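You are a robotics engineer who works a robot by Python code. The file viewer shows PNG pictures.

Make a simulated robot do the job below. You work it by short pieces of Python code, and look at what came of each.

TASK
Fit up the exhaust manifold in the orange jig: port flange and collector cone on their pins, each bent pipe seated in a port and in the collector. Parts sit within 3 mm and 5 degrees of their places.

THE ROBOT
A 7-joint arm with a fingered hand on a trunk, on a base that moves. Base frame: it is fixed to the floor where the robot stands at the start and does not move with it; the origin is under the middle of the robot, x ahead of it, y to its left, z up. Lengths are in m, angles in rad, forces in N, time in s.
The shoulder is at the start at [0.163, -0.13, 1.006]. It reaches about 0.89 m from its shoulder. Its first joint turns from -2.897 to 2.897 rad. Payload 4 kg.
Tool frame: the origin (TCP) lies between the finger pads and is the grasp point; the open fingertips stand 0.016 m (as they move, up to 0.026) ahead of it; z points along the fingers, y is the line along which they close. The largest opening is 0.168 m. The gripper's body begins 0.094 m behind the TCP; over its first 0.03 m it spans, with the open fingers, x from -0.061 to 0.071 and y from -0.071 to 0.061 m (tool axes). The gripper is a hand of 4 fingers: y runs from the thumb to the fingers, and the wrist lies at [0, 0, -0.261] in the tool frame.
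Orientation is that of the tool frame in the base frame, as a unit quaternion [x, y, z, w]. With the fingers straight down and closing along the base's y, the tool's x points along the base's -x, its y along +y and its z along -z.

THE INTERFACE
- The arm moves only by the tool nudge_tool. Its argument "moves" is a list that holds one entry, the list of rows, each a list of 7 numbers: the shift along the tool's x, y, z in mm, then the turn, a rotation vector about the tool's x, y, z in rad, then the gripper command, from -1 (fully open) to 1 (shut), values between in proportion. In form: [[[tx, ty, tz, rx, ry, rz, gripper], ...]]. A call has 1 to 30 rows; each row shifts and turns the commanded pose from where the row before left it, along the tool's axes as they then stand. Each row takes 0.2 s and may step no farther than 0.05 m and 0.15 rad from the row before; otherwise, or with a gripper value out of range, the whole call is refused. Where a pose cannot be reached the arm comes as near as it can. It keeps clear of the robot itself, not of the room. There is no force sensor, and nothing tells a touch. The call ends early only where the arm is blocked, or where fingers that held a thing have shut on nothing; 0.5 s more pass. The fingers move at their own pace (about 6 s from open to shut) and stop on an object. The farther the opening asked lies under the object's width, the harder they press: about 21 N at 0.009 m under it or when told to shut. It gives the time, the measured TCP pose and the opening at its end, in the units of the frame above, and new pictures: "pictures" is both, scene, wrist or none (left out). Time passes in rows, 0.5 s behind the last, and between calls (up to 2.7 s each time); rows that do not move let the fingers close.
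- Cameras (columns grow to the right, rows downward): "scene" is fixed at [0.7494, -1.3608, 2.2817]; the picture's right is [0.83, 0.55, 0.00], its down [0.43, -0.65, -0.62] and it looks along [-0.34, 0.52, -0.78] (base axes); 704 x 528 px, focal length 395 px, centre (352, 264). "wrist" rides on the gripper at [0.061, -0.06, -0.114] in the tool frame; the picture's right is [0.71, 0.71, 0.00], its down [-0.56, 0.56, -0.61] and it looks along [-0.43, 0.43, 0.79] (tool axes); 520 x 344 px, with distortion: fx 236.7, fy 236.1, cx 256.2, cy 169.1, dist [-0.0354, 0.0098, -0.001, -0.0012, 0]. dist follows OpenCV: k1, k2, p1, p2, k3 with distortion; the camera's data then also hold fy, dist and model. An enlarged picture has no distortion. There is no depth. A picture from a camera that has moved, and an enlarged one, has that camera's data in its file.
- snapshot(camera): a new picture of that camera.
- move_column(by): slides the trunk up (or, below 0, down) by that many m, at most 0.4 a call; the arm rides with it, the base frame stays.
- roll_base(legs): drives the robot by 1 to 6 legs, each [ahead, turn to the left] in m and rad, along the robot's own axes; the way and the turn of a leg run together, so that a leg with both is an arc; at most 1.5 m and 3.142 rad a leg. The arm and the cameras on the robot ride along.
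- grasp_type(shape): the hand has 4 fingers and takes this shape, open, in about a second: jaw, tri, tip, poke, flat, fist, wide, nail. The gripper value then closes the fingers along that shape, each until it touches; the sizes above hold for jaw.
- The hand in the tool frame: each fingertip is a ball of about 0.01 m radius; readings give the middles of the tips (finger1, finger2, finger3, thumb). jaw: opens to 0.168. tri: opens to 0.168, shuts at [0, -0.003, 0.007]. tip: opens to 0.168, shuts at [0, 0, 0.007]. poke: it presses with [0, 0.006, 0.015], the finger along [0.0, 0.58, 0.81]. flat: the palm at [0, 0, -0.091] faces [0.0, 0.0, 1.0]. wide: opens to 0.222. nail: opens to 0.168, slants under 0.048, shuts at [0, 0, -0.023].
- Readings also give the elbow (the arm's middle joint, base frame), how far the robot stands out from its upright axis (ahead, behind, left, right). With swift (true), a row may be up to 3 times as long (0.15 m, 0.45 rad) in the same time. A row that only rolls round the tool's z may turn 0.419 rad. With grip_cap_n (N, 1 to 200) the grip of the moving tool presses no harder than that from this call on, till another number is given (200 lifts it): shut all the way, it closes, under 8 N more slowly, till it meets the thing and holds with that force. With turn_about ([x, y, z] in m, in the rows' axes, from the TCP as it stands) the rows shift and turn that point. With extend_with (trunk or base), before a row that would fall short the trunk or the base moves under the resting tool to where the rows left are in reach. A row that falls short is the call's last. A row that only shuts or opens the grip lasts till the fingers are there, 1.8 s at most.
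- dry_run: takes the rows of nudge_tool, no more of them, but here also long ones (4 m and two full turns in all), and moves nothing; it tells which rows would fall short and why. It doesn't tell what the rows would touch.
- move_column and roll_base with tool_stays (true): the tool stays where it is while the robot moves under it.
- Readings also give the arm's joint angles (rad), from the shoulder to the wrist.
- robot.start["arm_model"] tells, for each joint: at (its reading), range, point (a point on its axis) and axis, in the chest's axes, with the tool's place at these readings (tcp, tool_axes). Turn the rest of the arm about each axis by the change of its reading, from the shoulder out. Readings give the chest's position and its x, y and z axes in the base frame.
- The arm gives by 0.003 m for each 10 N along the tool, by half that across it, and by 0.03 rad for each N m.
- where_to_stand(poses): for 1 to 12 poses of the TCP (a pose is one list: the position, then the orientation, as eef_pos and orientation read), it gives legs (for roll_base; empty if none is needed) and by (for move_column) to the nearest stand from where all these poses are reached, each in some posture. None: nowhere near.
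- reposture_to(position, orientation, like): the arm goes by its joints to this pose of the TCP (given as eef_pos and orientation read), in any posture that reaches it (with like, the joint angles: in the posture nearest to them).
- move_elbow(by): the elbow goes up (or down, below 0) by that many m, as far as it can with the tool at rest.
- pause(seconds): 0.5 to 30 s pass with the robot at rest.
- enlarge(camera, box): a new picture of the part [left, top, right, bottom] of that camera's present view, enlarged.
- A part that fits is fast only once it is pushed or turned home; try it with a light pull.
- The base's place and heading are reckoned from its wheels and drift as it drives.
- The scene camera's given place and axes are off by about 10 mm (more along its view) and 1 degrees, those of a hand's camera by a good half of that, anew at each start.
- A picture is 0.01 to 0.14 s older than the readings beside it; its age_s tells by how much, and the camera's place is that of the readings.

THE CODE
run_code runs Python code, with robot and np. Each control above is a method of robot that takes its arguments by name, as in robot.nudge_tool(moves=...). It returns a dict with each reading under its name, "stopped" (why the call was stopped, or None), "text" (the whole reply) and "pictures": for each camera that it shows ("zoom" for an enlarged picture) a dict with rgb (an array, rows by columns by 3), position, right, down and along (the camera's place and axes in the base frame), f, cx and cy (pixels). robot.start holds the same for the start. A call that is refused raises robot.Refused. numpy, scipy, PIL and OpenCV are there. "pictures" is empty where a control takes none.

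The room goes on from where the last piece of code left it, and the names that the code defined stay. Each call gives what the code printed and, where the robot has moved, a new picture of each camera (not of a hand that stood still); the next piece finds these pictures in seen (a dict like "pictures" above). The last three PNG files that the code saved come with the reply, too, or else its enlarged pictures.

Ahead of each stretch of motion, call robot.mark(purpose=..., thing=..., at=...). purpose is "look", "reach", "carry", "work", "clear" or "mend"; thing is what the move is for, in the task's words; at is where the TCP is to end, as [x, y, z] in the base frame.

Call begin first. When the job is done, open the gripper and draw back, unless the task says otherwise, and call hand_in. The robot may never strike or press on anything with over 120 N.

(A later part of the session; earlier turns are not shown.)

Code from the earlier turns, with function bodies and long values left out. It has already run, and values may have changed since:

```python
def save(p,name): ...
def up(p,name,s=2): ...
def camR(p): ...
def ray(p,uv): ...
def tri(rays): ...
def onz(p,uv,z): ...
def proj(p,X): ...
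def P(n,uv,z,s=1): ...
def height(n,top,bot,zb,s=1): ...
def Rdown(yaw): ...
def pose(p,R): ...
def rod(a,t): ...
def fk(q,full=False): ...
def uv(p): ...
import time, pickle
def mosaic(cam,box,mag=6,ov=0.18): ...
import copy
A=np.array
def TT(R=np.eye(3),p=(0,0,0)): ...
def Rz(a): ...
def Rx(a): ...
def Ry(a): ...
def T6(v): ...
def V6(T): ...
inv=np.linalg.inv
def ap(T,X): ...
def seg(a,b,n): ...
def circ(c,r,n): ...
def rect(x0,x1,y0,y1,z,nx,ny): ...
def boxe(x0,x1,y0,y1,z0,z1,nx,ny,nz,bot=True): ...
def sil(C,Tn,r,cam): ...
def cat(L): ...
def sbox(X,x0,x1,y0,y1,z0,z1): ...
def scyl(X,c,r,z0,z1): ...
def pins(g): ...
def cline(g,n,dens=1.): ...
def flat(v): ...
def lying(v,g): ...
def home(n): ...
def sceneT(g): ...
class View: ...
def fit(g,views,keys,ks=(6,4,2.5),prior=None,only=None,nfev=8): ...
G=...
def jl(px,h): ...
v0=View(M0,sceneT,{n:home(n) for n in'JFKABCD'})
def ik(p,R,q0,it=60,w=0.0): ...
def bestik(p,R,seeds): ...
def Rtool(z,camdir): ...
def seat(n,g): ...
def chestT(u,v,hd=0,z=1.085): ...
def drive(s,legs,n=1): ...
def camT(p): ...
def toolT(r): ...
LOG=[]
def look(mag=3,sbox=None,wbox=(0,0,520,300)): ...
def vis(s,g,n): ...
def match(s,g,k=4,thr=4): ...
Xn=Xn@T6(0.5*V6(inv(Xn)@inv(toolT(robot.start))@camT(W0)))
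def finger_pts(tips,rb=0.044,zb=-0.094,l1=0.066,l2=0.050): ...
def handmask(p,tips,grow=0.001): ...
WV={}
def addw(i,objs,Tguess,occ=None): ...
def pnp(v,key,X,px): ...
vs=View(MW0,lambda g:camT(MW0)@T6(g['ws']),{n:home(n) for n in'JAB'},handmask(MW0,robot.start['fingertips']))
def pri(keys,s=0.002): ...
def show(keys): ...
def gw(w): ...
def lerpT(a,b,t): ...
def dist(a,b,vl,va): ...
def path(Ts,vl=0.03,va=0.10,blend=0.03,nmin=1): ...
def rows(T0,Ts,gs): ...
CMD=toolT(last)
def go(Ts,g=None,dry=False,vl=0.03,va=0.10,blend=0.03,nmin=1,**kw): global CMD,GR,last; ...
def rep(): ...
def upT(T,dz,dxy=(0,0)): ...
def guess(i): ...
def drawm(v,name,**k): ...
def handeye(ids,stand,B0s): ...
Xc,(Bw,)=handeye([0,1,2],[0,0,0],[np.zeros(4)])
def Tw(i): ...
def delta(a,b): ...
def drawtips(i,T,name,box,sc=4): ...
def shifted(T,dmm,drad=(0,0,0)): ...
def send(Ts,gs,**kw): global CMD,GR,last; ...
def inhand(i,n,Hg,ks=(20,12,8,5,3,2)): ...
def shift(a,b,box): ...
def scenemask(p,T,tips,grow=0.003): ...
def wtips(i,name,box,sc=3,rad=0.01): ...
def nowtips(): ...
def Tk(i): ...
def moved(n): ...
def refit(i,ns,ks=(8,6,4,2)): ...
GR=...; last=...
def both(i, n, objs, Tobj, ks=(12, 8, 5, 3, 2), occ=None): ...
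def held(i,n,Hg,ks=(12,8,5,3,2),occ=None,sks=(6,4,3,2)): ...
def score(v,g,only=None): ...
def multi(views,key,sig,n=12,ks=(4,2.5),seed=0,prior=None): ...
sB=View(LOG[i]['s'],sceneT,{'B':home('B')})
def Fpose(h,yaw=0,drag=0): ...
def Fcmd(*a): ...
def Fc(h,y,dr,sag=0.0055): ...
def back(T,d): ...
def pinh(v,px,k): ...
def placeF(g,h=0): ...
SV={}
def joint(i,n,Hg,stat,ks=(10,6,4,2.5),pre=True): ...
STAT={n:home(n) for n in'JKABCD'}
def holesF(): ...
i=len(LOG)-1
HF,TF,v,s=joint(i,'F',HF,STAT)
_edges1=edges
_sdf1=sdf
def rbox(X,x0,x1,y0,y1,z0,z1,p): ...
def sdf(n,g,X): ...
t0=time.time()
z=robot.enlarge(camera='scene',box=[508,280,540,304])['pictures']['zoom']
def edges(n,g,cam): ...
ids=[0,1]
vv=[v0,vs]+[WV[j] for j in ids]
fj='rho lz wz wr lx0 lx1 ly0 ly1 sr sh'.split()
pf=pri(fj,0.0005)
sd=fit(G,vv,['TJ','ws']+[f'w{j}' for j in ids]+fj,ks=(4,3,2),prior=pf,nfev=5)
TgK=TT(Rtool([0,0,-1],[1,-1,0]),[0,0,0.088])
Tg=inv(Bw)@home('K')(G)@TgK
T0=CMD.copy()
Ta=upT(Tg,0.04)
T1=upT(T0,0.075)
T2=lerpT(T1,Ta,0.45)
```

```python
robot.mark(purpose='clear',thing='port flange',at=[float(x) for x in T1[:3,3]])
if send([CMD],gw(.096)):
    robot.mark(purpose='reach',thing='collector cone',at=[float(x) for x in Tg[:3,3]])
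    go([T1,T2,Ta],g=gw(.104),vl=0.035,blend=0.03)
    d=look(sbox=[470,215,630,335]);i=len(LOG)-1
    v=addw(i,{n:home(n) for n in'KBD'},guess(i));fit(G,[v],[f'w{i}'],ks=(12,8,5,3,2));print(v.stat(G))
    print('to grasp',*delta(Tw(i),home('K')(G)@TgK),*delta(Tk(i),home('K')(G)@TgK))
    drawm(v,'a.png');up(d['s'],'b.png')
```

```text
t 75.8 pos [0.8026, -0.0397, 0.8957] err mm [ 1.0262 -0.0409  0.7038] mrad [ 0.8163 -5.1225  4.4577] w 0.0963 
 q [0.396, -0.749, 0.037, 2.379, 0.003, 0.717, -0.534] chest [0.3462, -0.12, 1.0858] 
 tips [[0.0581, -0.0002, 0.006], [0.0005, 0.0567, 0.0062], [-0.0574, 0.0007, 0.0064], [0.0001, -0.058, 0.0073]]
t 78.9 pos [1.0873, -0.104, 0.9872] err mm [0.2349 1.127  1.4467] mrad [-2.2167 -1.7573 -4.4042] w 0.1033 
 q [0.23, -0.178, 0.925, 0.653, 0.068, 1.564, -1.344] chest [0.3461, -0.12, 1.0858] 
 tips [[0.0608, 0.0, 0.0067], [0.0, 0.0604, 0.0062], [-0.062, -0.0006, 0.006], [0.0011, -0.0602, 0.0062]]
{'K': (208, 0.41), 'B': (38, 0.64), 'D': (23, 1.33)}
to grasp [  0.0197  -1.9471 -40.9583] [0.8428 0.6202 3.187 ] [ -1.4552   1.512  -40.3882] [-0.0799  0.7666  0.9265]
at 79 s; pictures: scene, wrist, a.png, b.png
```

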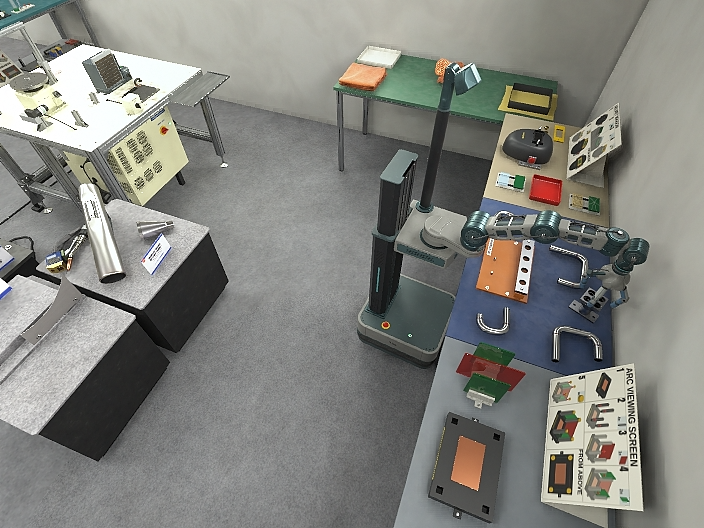

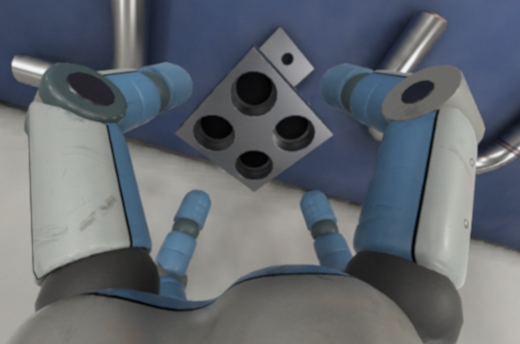

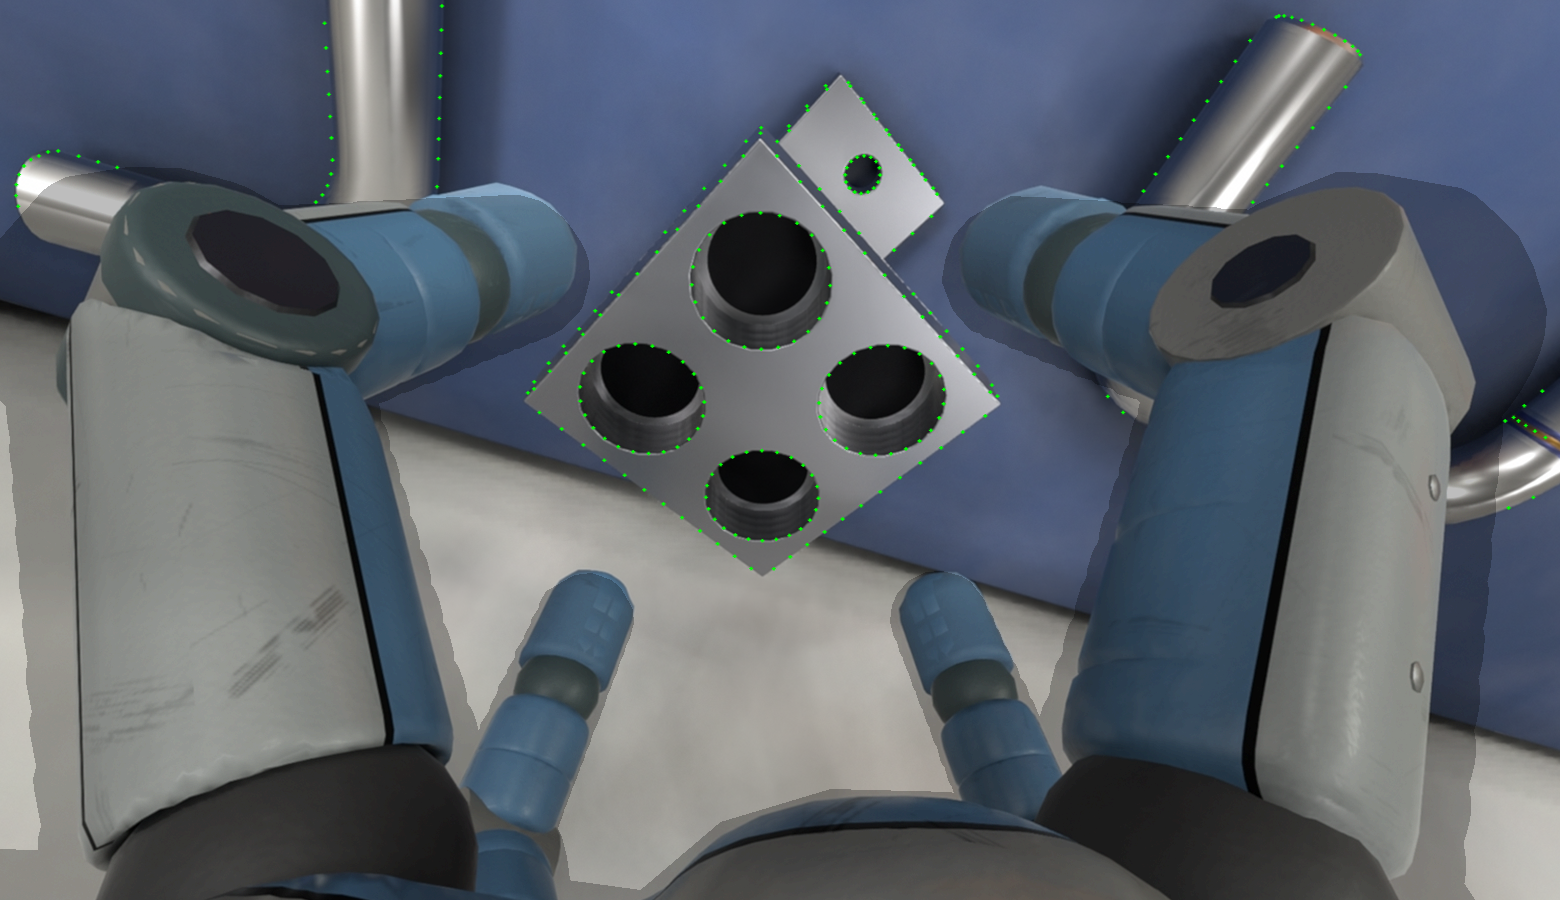

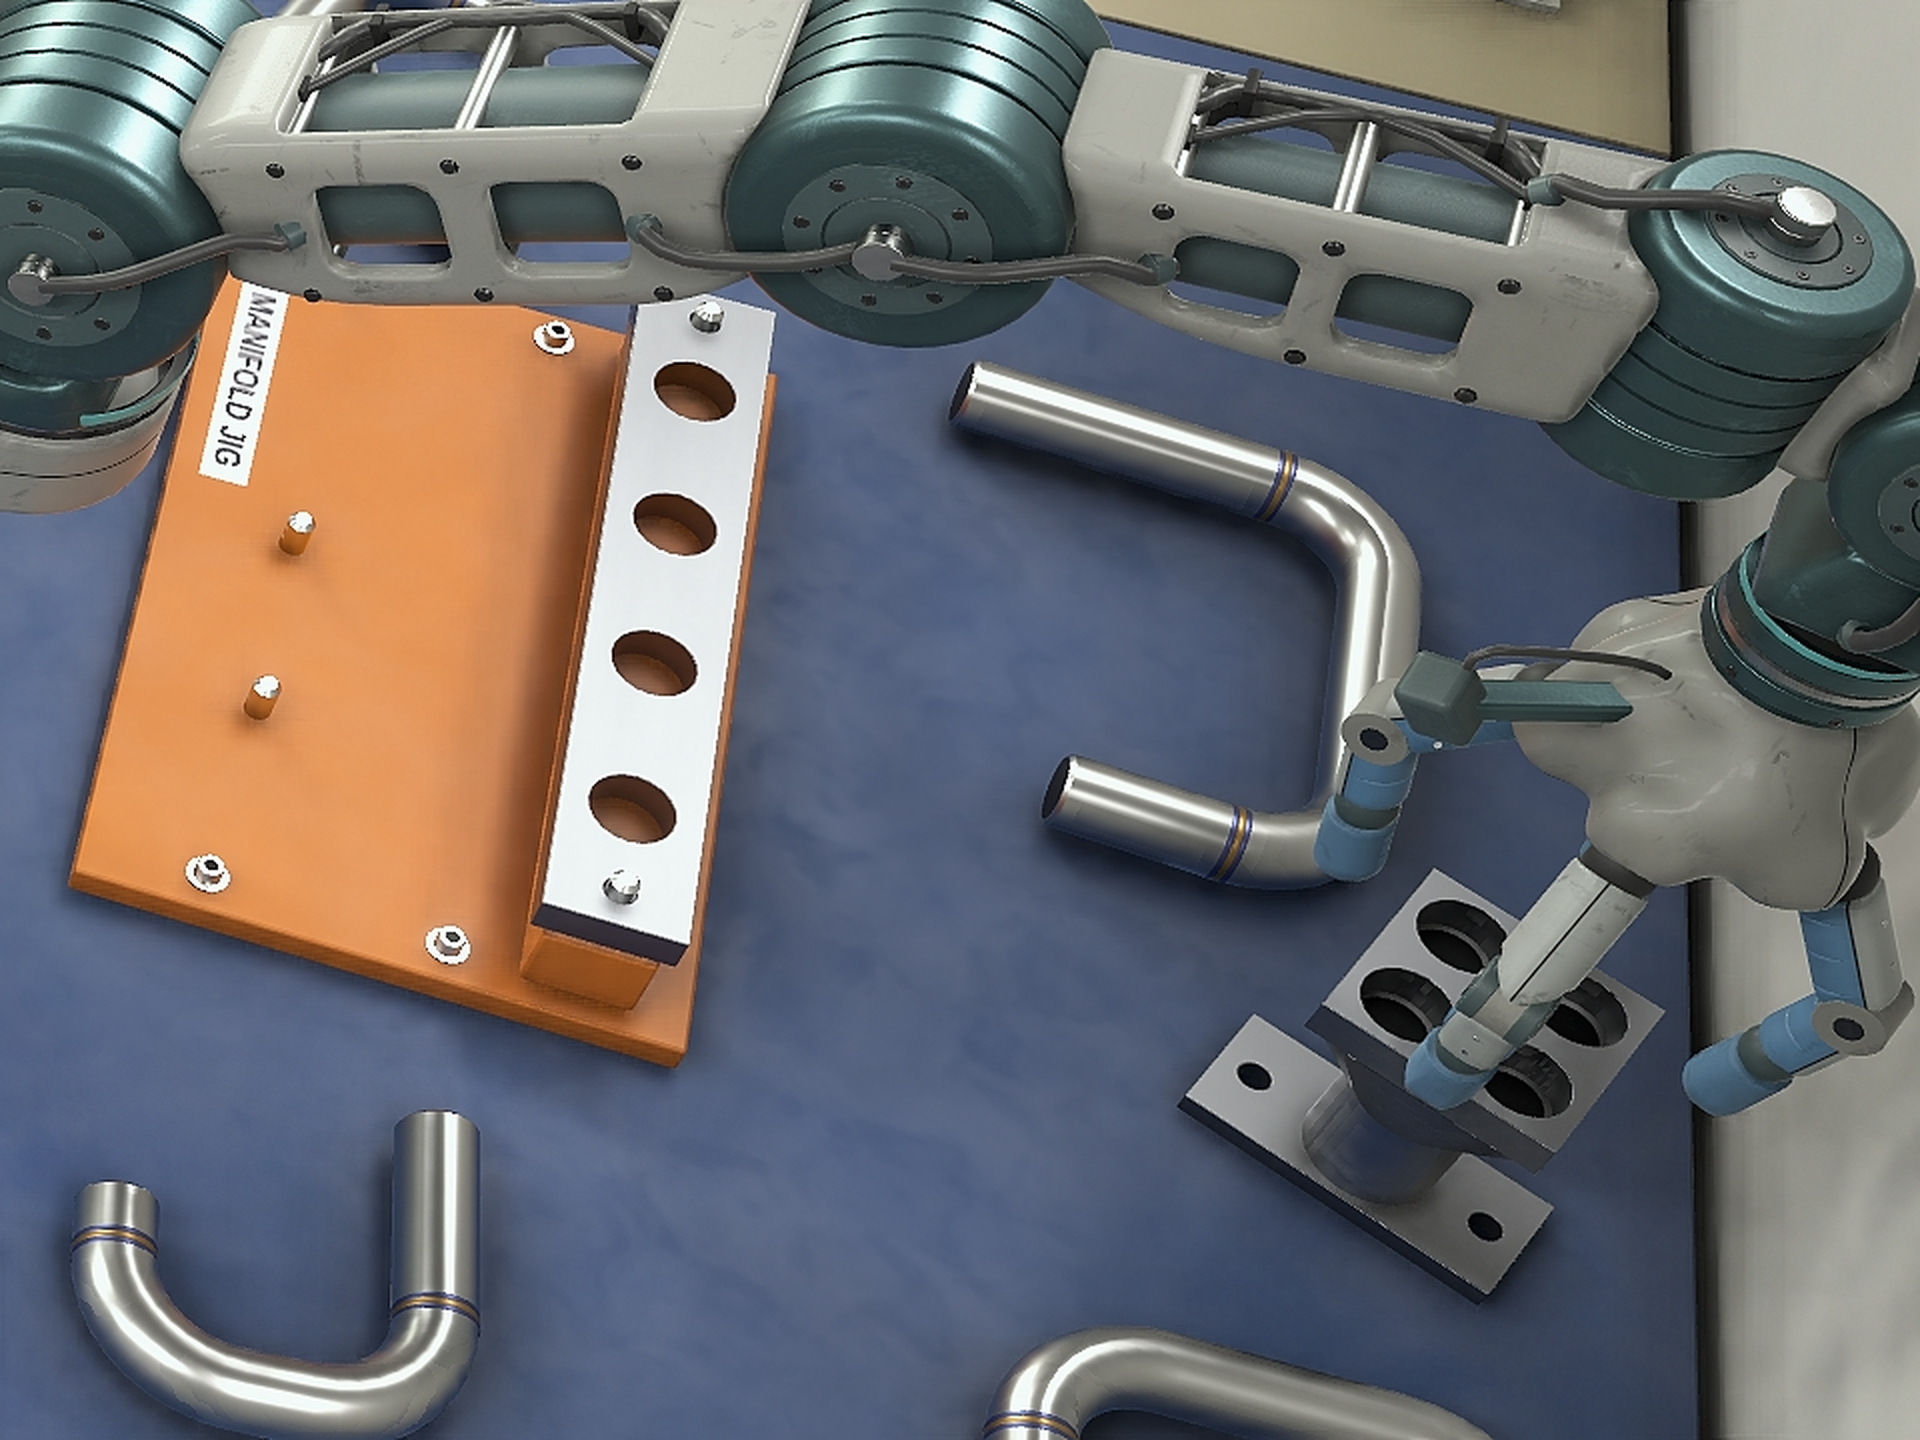

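```python
G.update(rho=.002,ph=.0116,lz=.0118,wz=.0127,sh=.0182,rh=.0396,pin1=.020,pin2=.0144,TJ=A([.7938,-.0333,.212]))
G['TFp']=np.r_[G['TJ'][:2],G['TJ'][2]+np.pi];G['zF']=.0398
def Fplaced(g): return flat(g['TFp'])@TT(p=[0,0,g['zF']])
sF=View(LOG[23]['s'],sceneT,{'F':Fplaced},occ={'J':home('J')},sig=0.25);fit(G,[sF],['TFp'],ks=(4,2));print(sF.stat(G),(G['TFp']-G['TJ']-[0,0,np.pi])*1000)
v0.sig=0.3
ids=[0,1,13,20,21,23];vv=[v0,vs]+[WV[j] for j in ids]+[SV[20],SV[21],sB];fj='ph rh lz wz wr lx0 lx1 ly0 ly1 sr sh ft ct ch tt khr hr phr re'.split();pf=pri(fj,0.0005);sp0=G['spos'].copy()
t0=time.time();sd=fit(G,vv,['TJ','TK','TF0','TA','TB','TB_0','TC','TD','ws','stilt','spos','o20','o21']+[f'w{j}' for j in ids]+fj,ks=(4,3,2),prior=lambda h:np.r_[pf(h),(h['spos']-sp0)[:2]/1e-5],nfev=4);print(time.time()-t0);show(fj+['TJ','stilt','spos']);print([x.stat(G) for x in vv])
fit(G,[sF],['TFp'],ks=(4,2));print(sF.stat(G),(G['TFp']-G['TJ']-[0,0,np.pi])*1000)
for j in(5,6,7,9): fit(G,[WV[j]],[f'w{j}'],ks=(3,2))
Xc2,(Bw2,)=handeye([0,1,5,6,13,20,21,23],[0]*8,[np.zeros(4)])
Xc3,(Bw3,Bw4)=handeye([0,1,5,6,13,20,21,23],[0]*5+[1]*3,[np.zeros(4)]*2)
```

```text
{'F': (186, 0.27)} [ 0.2171  0.6826 -0.2047]
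28.473652839660645
{'ph': 11.78, 'rh': 39.82, 'lz': 11.93, 'wz': 12.94, 'wr': 7.54, 'lx0': -164.16, 'lx1': -145.87, 'ly0': 34.83, 'ly1': 145.18, 'sr': 2.49, 'sh': 18.42, 'ft': 13.36, 'ct': 7.37, 'ch': 97.66, 'tt': 13.32, 'khr': 14.82, 'hr': 14.92, 'phr': 5.64, 're': 11.98, 'TJ': [794.22, -33.58, 212.21], 'stilt': [0.29, -2.86], 'spos': [749.65, -1357.53, 2280.58]}
[{'J': (369, 0.28), 'F': (224, 0.09), 'K': (259, 0.12), 'A': (134, 0.12), 'B': (177, 0.16), 'C': (112, 0.19), 'D': (182, 0.16)}, {'J': (290, 0.2), 'A': (37, 0.41), 'B': (75, 0.22)}, {'J': (165, 0.55), 'K': (251, 0.37), 'A': (9, 0.14), 'B': (117, 0.16), 'C': (53, 0.19), 'D': (109, 0.22)}, {'J': (100, 0.16), 'F': (149, 0.34), 'K': (40, 0.24), 'B': (106, 0.29)}, {'F': (70, 0.28), 'J': (40, 0.26), 'A': (22, 0.59)}, {'J': (65, 0.19), 'K': (3, 0.3), 'B': (59, 0.28), 'D': (16, 0.37), 'F': (86, 0.38)}, {'J': (55, 0.2), 'K': (4, 0.37), 'B': (50, 0.26), 'D': (9, 0.5), 'F': (83, 0.36)}, {'K': (208, 0.29), 'B': (38, 0.3), 'D': (24, 1.13)}, {'F': (114, 0.13)}, {'F': (113, 0.13)}, {'B': (154, 0.14)}]
{'F': (184, 0.16)} [-0.0533  1.0448 -0.3729]
X [ 0.988   1.712  -1.3596 -0.0122 -8.7553 -9.4633] sd [0.2525 0.4047 0.4305 1.0496 1.2951 1.4231] B [-7.5041  4.6349  8.3363  5.0719]
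[-5.1  0.5  2.7  0.8 -3.5  0.6  3.3  0.7]
[[ 0.2 -0.3  0.6  0.2  0.4 -0.3]
 [ 0.8 -0.6  0.3  0.8  0.3  0.1]
 [ 0.3 -0.6  1.   0.5  0.7 -0.1]
 [ 1.6 -0.7  0.4 -0.3 -1.7 -0.5]
 [ 1.4  0.4 -0.6  0.3  0.8  0.7]
 [ 0.7  0.7 -0.3  0.  -0.2  0.2]
 [-0.2  1.5 -0.7 -0.1  0.5 -0.3]
 [ 2.1  2.2 -0.7 -0.1  0.3  0.3]]
X [  0.6896   2.2045  -0.8552   0.0299  -7.7473 -10.5685] sd [0.2675 0.4373 0.4586 1.0497 1.3356 1.4681] B [-7.5051  4.9268  8.1729  3.1703 -8.3687  6.5712  8.8731  4.2304]
[-4.  -0.   3.6  0.3 -3.7 -0.   3.4  0. ]
[[ 0.   0.7  0.2  0.2  0.4 -0.5]
 [ 0.6  0.3 -0.   0.8  0.3 -0.1]
 [-0.1  0.4  0.7  0.5  0.7 -0.2]
 [ 0.5 -1.   0.  -0.3 -1.7 -0.6]
 [ 0.6  0.2 -0.9  0.3  0.8  0.5]
 [-0.3 -0.5  0.3  0.  -0.2  0.4]
 [-1.2  0.3 -0.1 -0.1  0.4 -0.1]
 [ 1.4  0.7 -0.2 -0.1  0.3  0.5]]
at 79 s; pictures: none, as the robot has not moved
```

```python
Xc,Bw=Xc3,Bw4;dX=inv(Xn)@Xc
dp,dr=delta(Tw(i),home('K')(G)@TgK);print(dp,dr)
T=shifted(CMD,dp,dr);Pp=path([CMD,T],vl=0.015)
send(Pp+[T],[GR]*(len(Pp)-1)+[gw(.094)]+[1.])
def placeK(g,h=0): return flat(g['TJ'])@TT(Rz(np.pi),[g['cx'],g['cy'],g['ph']+h])
Tp=inv(Bw)@placeK(G)@TgK
robot.mark(purpose='carry',thing='collector cone',at=[float(x) for x in Tp[:3,3]])
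go([shifted(CMD,[0,0,15])],vl=0.008)
d=look(sbox=[540,255,656,342]);i=len(LOG)-1
STAT={**{n:home(n) for n in'JABCD'},'F':Fplaced}
HK,v=inhand(i,'K',inv(TgK));HK,TK,v,s=joint(i,'K',HK,STAT);print(ap(inv(HK),last['fingertips'])*1000,V6(inv(home('K')(G))@TK)*1000)
drawm(v,'a.png',sc=.7);drawm(s,'b.png',sc=2)
```

```text
[ -0.0206  -1.865  -41.1525] [-0.5341  0.0786  1.9753]
t 82.4 pos [1.0887, -0.1062, 0.9454] err mm [1.6554 0.792  0.7992] mrad [-3.4389  0.3788  5.7699] w 0.0728 
 q [0.312, -0.276, 0.934, 0.78, 0.026, 1.428, -1.293] chest [0.3461, -0.1182, 1.0863] 
 tips [[0.0447, -0.0002, 0.007], [0.0001, 0.0437, 0.0065], [-0.0439, -0.0006, 0.0059], [-0.0006, -0.0448, 0.0058]]
t 84.1 pos [1.0885, -0.1055, 0.9616] err mm [1.4554 1.492  1.9992] mrad [-3.4389  0.3788  5.7699] w 0.0728 
 q [0.298, -0.262, 0.922, 0.747, 0.042, 1.473, -1.309] chest [0.3462, -0.1182, 1.0864] 
 tips [[0.0447, -0.0002, 0.007], [0.0001, 0.0437, 0.0065], [-0.0439, -0.0006, 0.0059], [-0.0006, -0.0448, 0.0058]]
in hand change [-1.0048 -0.0105  1.8322  1.0106  2.1362 -5.1991] sd [0.0522 0.0358 0.0381 0.3953 0.5378 0.4999] {'K': (179, 0.27)}
in hand change [-0.0004  0.0049 -0.0049  0.0504 -0.0103 -0.0222] sd [0.05   0.034  0.0367 0.3777 0.5109 0.4789] {'K': (179, 0.27)}
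joint {'B': (46, 0.22), 'D': (29, 0.5), 'K': (179, 0.27)} {'K': (174, 0.14)} sd [0.0633 0.0258 0.0606 0.4235 0.4555 0.4971] 
 hand vs kin [-0.64   -0.9451 -0.1527] [-1.7674 -1.129  -3.0288]
[[  1.255  -44.6022  79.2149]
 [-42.8622  -0.2155  79.5505]
 [  1.2218  43.9996  80.2437]
 [ 45.631    0.9148  80.5079]] [-0.7795 -0.0593 17.3626  1.8613 -0.7887 -0.0311]
at 84 s; pictures: scene, wrist, a.png, b.png
```

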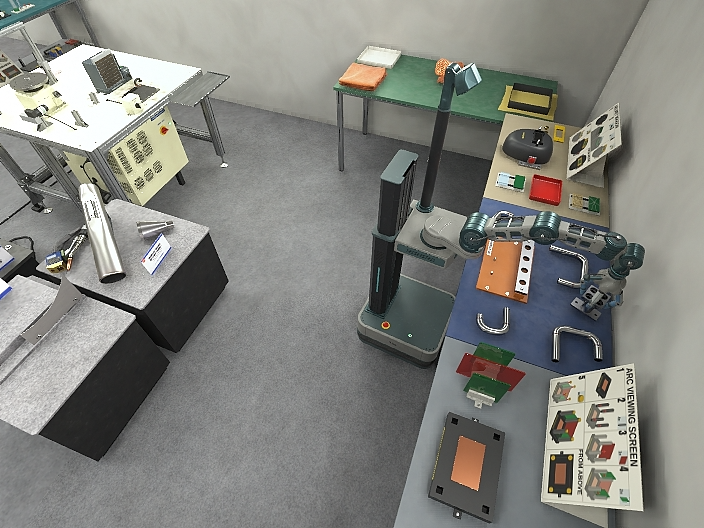

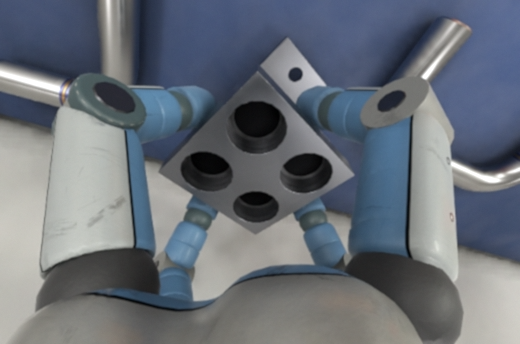

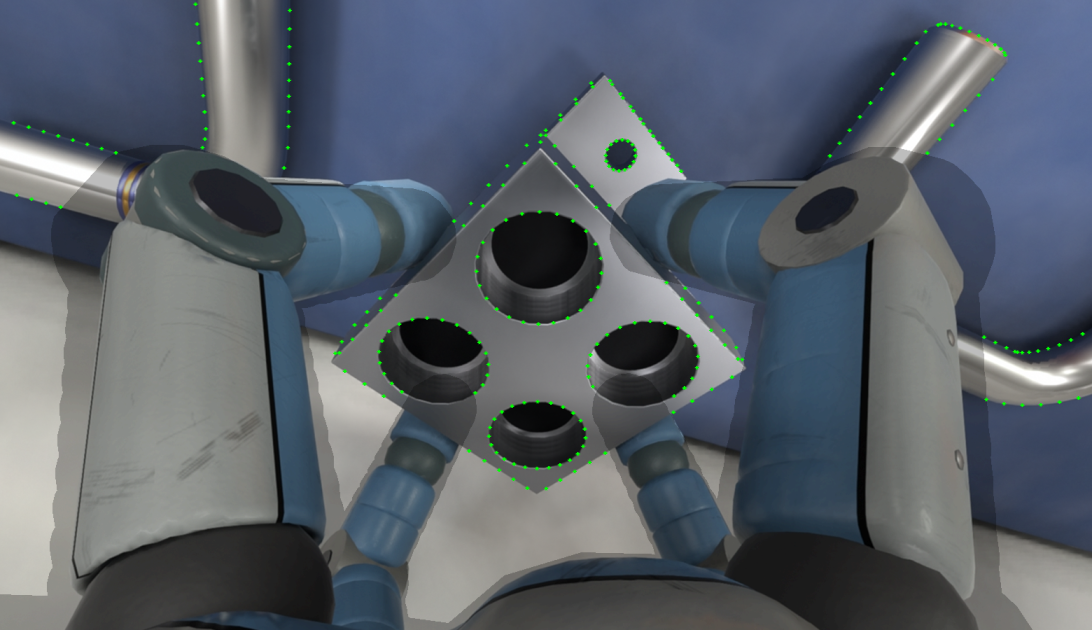

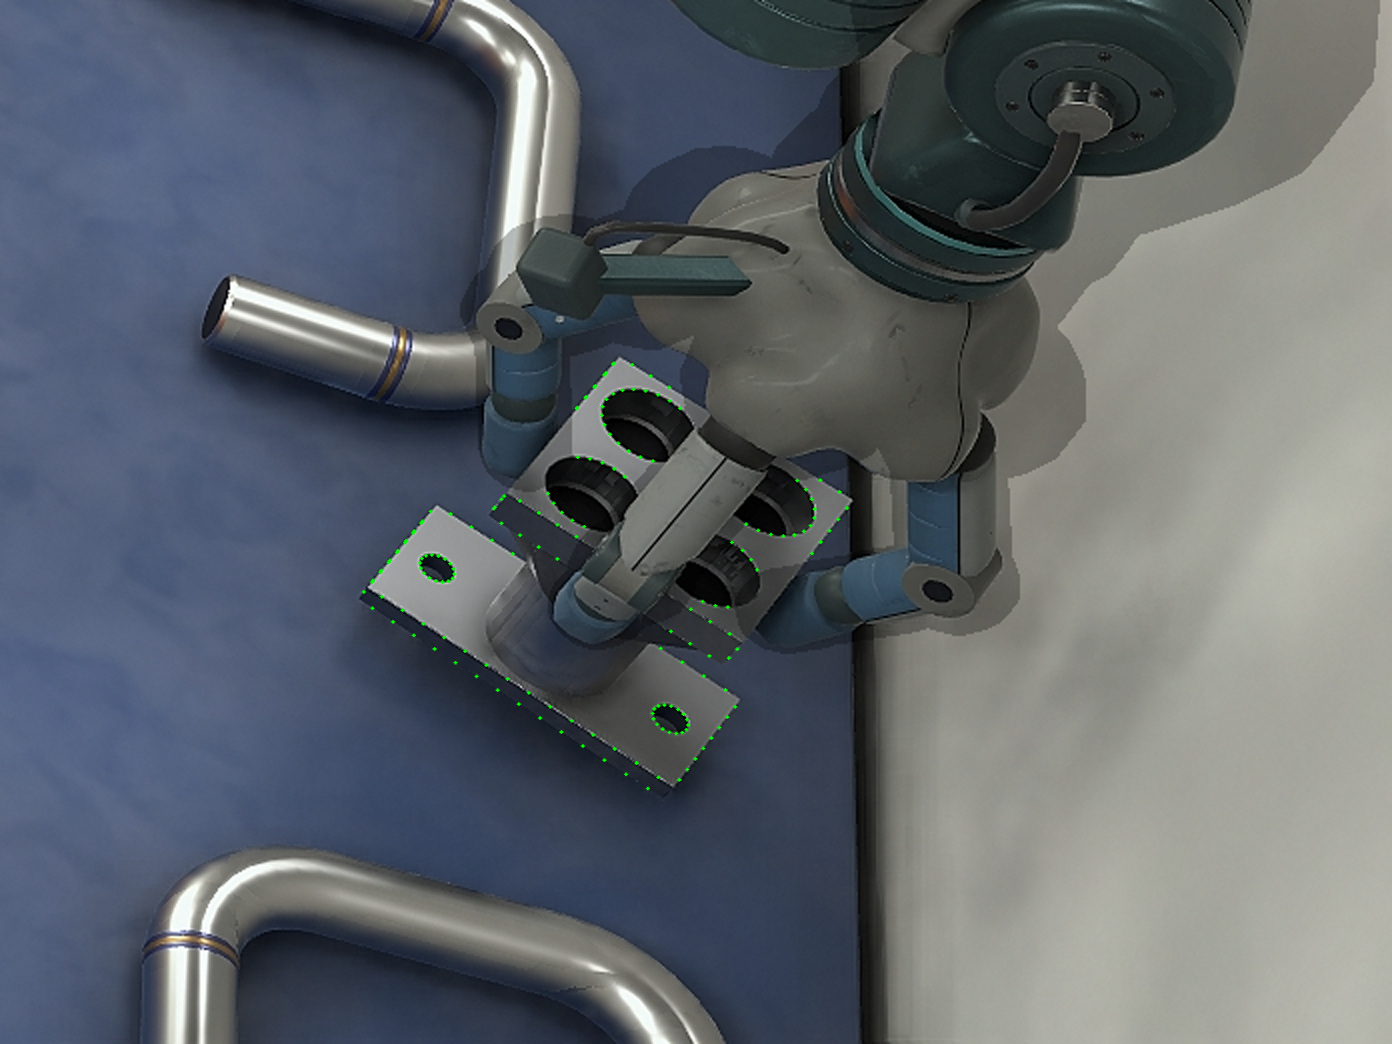

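```python
Th=inv(Bw)@placeK(G,0.022)@inv(HK);Tu=upT(Th,0.05)
T1=lerpT(CMD,Tu,0.3);T1[2,3]=Tu[2,3]
print(delta(CMD,Th))
Pp=go([T1,Tu,Th,upT(Th,-0.022)],dry=True)
def chest(): return TT(A(last['chest axes']).T,last['chest position'])
q=A(last['joint angles'])
for T in Pp:
    X=inv(chest())@T;q,e=ik(X[:3,3],X[:3,:3],q,200);print(q.round(2),round(e,4))
```

```text
(array([-401.5245,    8.0127,   17.4818]), array([   -1.1117,     2.425 , -1129.7782]))
19 every row is in reach
fingertips at the last pose, as now bent (base frame): [[0.676, -0.055, 0.949], [0.728, -0.09, 0.95], [0.695, -0.142, 0.95], [0.641, -0.108, 0.95]]
[ 0.33 -0.29  0.87  0.83  0.    1.44 -1.24] 0.0
[ 0.36 -0.34  0.78  0.96  0.    1.4  -1.18] 0.0
[ 0.4  -0.4   0.65  1.12  0.    1.36 -1.1 ] 0.0
[ 0.43 -0.44  0.54  1.26  0.    1.34 -1.01] 0.0
[ 0.45 -0.48  0.44  1.37  0.    1.33 -0.92] 0.0
[ 0.47 -0.51  0.33  1.49  0.    1.32 -0.83] 0.0
[ 0.48 -0.55  0.23  1.62  0.    1.29 -0.73] 0.0
[ 0.49 -0.58  0.13  1.75  0.    1.26 -0.63] 0.0
[ 0.5  -0.61  0.03  1.87  0.    1.24 -0.53] 0.0
[ 0.5  -0.63 -0.07  1.98  0.    1.23 -0.43] 0.0
[ 0.5  -0.66 -0.17  2.09  0.    1.23 -0.32] 0.0
[ 0.49 -0.68 -0.28  2.19 -0.    1.24 -0.21] 0.0
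[ 0.48 -0.7  -0.39  2.28 -0.    1.26 -0.1 ] 0.0
[ 0.46 -0.72 -0.51  2.36 -0.    1.29  0.02] 0.0
[ 0.44 -0.74 -0.64  2.44 -0.    1.34  0.15] 0.0
[ 0.41 -0.76 -0.74  2.55 -0.    1.34  0.25] 0.0
[ 0.6  -1.08 -0.59  2.57 -0.    1.17  0.38] 0.0
[ 0.71 -1.23 -0.48  2.57 -0.    1.06  0.42] 0.0
[ 0.76 -1.29 -0.43  2.57 -0.    1.    0.44] 0.0
at 84 s; pictures: scene, wrist
```

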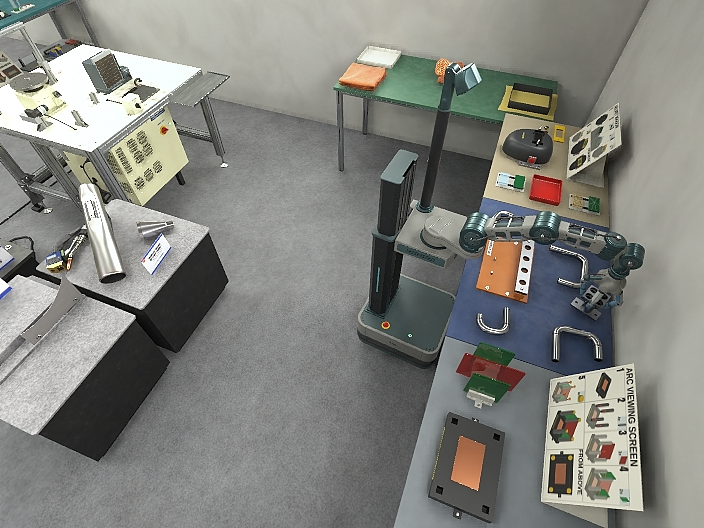

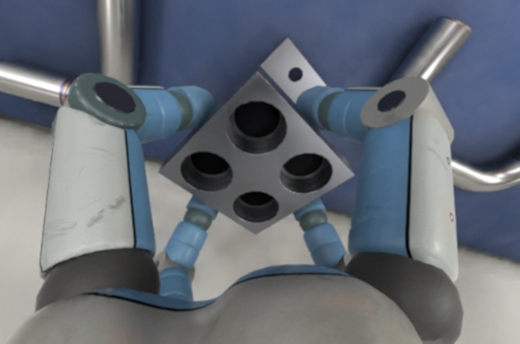

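```python
go([T1,Tu,Th],vl=0.025,blend=0.03)
d=look(sbox=[450,215,566,310]);i=len(LOG)-1
HK,TK,v,s=joint(i,'K',HK,STAT)
def holesK(): print('holes vs pins (jig frame)',ap(inv(flat(G['TJ']))@TK,[[0,-.042,0],[0,.042,0]])*1000-A([[-125,12,G['ph']*1e3],[-125,-72,G['ph']*1e3]]),*delta(TK,placeK(G)))
holesK();drawm(v,'a.png');drawm(s,'b.png',sc=2)
```

```text
t 89.5 pos [0.685, -0.0981, 0.9802] err mm [-0.52    0.8794  3.1174] mrad [-2.9962 -3.3218 -0.2579] w 0.0728 
 q [0.639, -1.152, -0.562, 2.56, 0.003, 1.145, 0.408] chest [0.3458, -0.1182, 1.0862] 
 tips [[0.0447, -0.0003, 0.0061], [0.0001, 0.0437, 0.0065], [-0.0439, -0.0006, 0.0059], [-0.0006, -0.0448, 0.0058]]
in hand change [ 0.0284  0.0024  0.1744 -1.5613  0.675  -0.5545] sd [0.0514 0.0351 0.0388 0.396  0.5169 0.4702] {'K': (179, 0.39)}
joint {'J': (34, 0.36), 'B': (14, 0.1), 'F': (71, 0.38), 'K': (179, 0.37)} {'K': (139, 0.17)} sd [0.0423 0.0659 0.0718 0.4663 0.4656 0.4848] 
 hand vs kin [ 0.3904  0.5184 -0.2462] [-0.2941 -1.6925 -3.8866]
holes vs pins (jig frame) [[-1.082   0.0844 22.1748]
 [-1.2053  0.0847 22.343 ]] [  1.1358   0.1582 -22.2589] [0.7181 6.1979 1.4622]
at 90 s; pictures: scene, wrist, a.png, b.png
```

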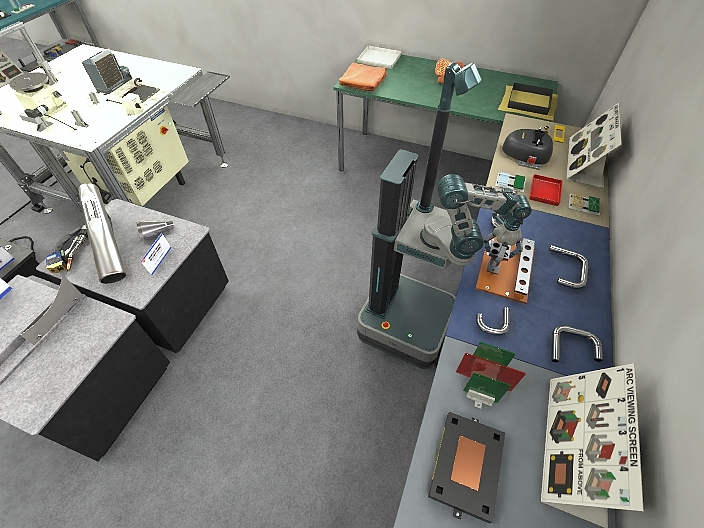

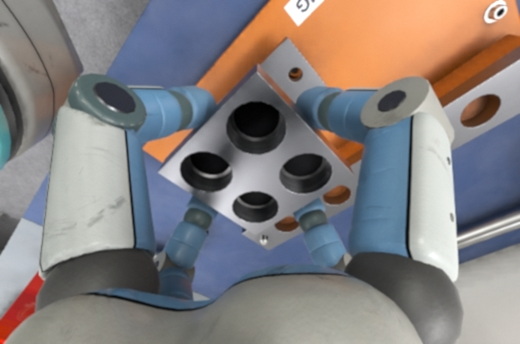

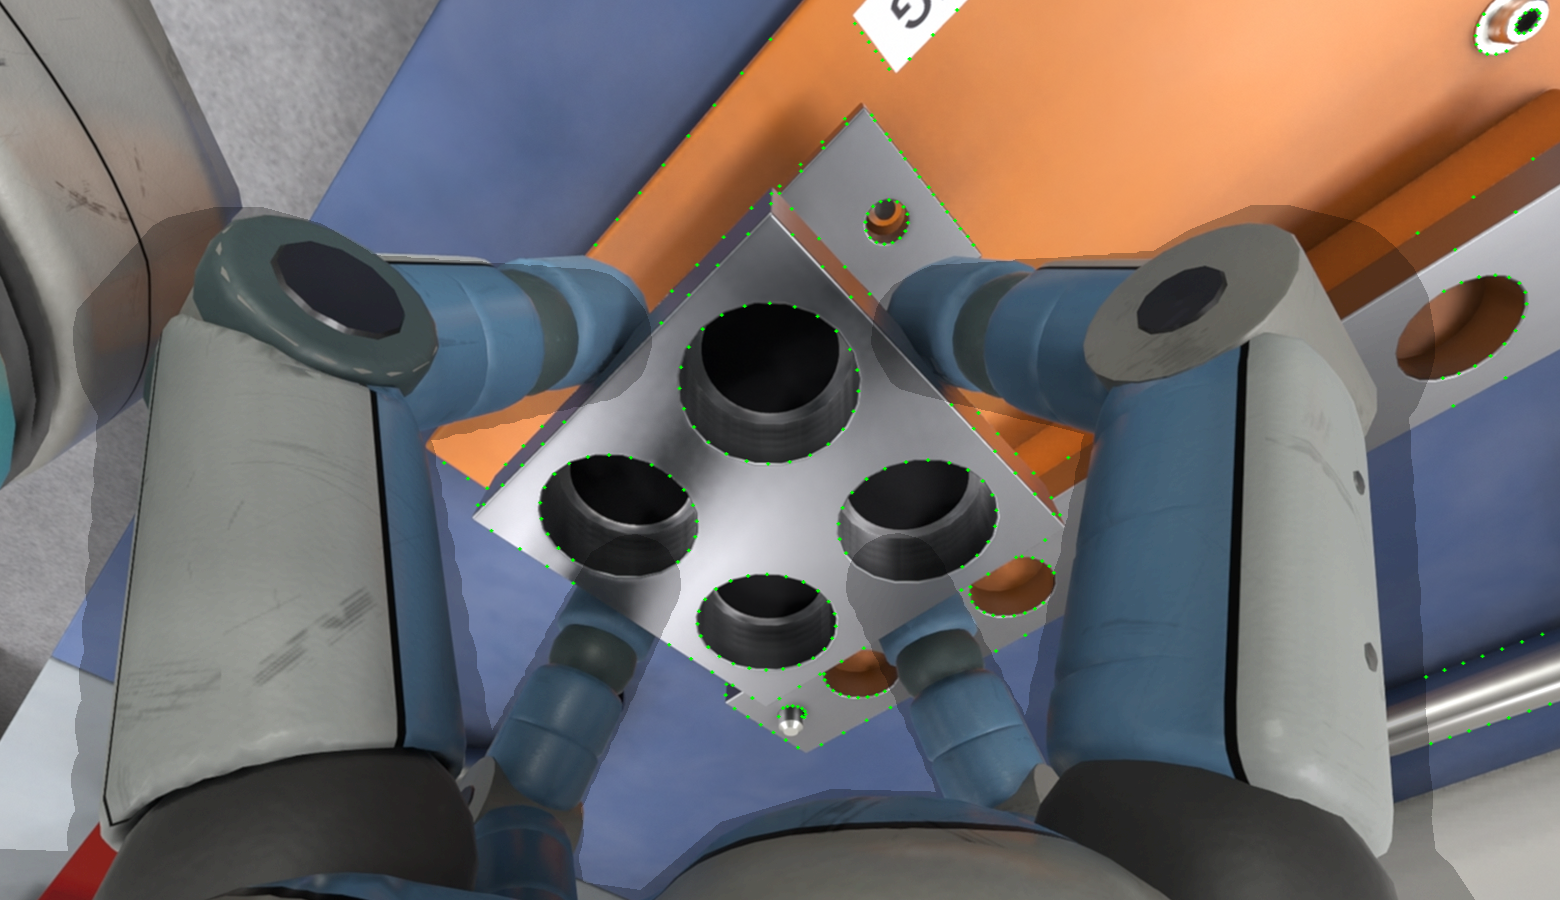

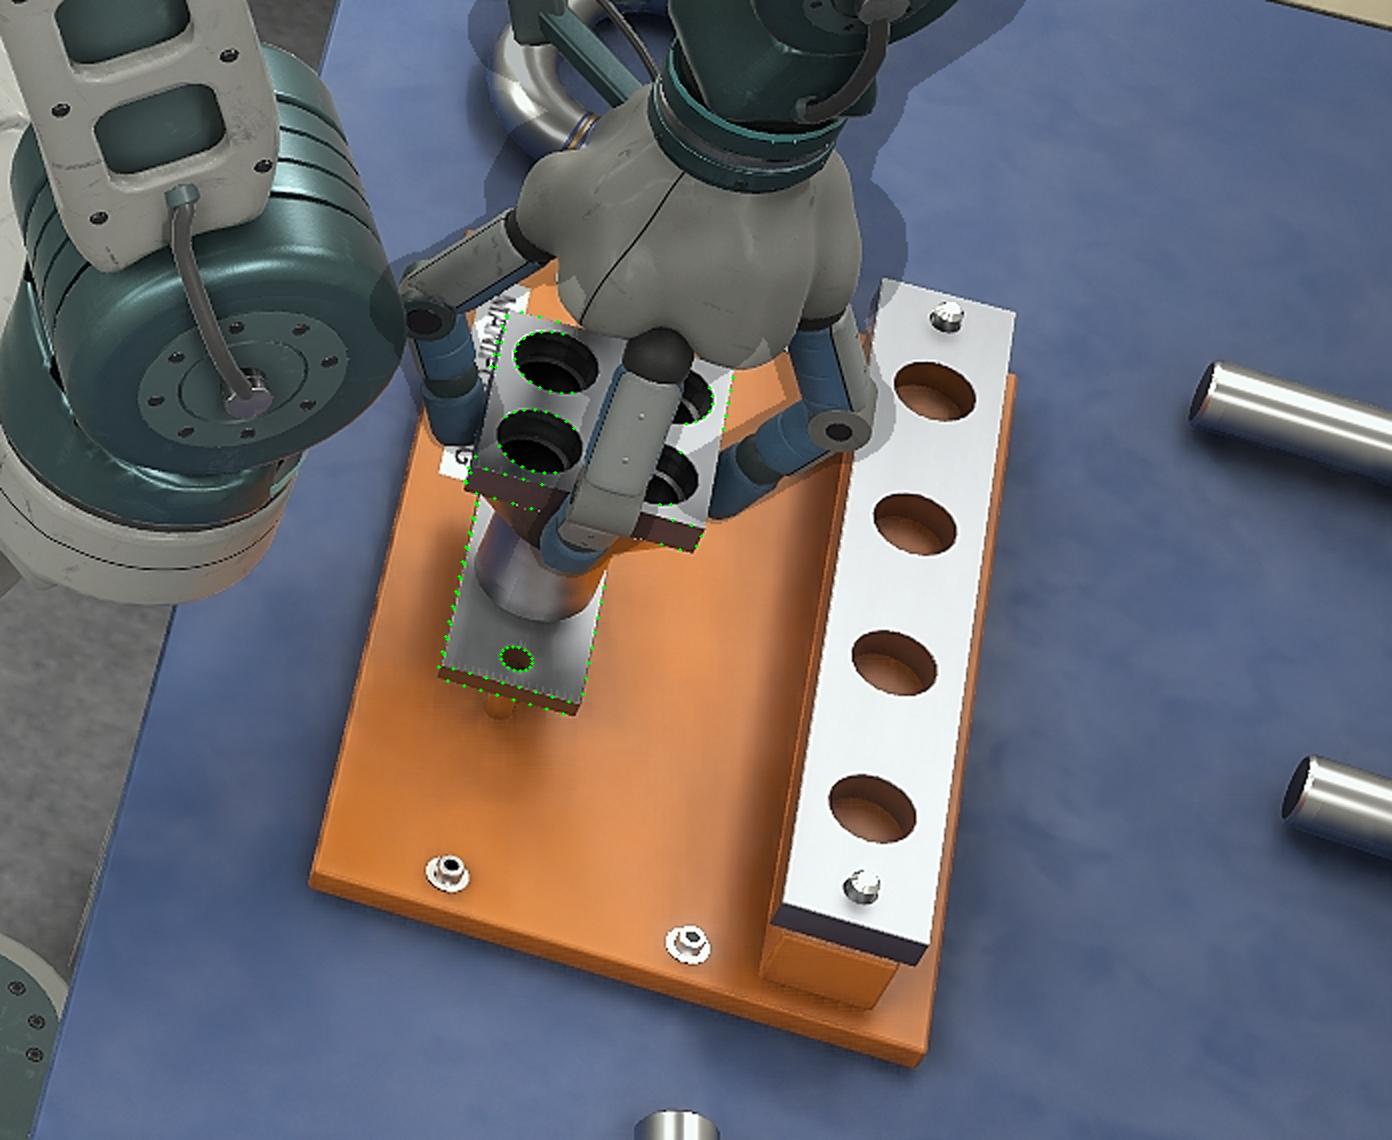

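```python
def corr(Tobj,Tgoal,gain=1.):
    H=inv(Bw)@lerpT(Tobj,Tgoal,gain)@inv(Tobj)@Bw;return H@CMD
T1=corr(TK,placeK(G,0.020))
send([upT(T1,-z) for z in(0,.003,.006,.009,.012)],1.)
d=look(sbox=[450,223,566,310]);i=len(LOG)-1
HK,TK,v,s=joint(i,'K',HK,STAT)
holesK();drawm(v,'a.png',sc=.7);drawm(s,'b.png',sc=2)
```

```text
t 91.0 pos [0.6869, -0.0984, 0.9652] err mm [-0.289   0.489   2.3803] mrad [0.689  2.3339 1.0855] w 0.0728 
 q [0.784, -1.311, -0.414, 2.513, -0.016, 1.052, 0.44] chest [0.3458, -0.119, 1.0835] 
 tips [[0.0447, -0.0003, 0.0061], [0.0001, 0.0437, 0.0065], [-0.0439, -0.0006, 0.0059], [-0.0006, -0.0448, 0.0058]]
in hand change [-0.0106  0.0257 -0.0324 -0.0781 -0.1124 -0.1404] sd [0.0526 0.0347 0.0386 0.391  0.5207 0.4715] {'K': (182, 0.35)}
joint {'J': (20, 0.54), 'B': (13, 0.13), 'F': (85, 0.36), 'K': (181, 0.36)} {'K': (138, 0.2)} sd [0.0445 0.0636 0.07   0.487  0.478  0.5205] 
 hand vs kin [ 0.2137 -0.0236 -1.1983] [ 1.1912 -2.7862 -3.3195]
holes vs pins (jig frame) [[0.4043 0.0223 7.5303]
 [0.3131 0.0227 7.2616]] [-0.3459 -0.0975 -7.3959] [-1.8671 -6.5389  1.0757]
at 91 s; pictures: scene, wrist, a.png, b.png
```

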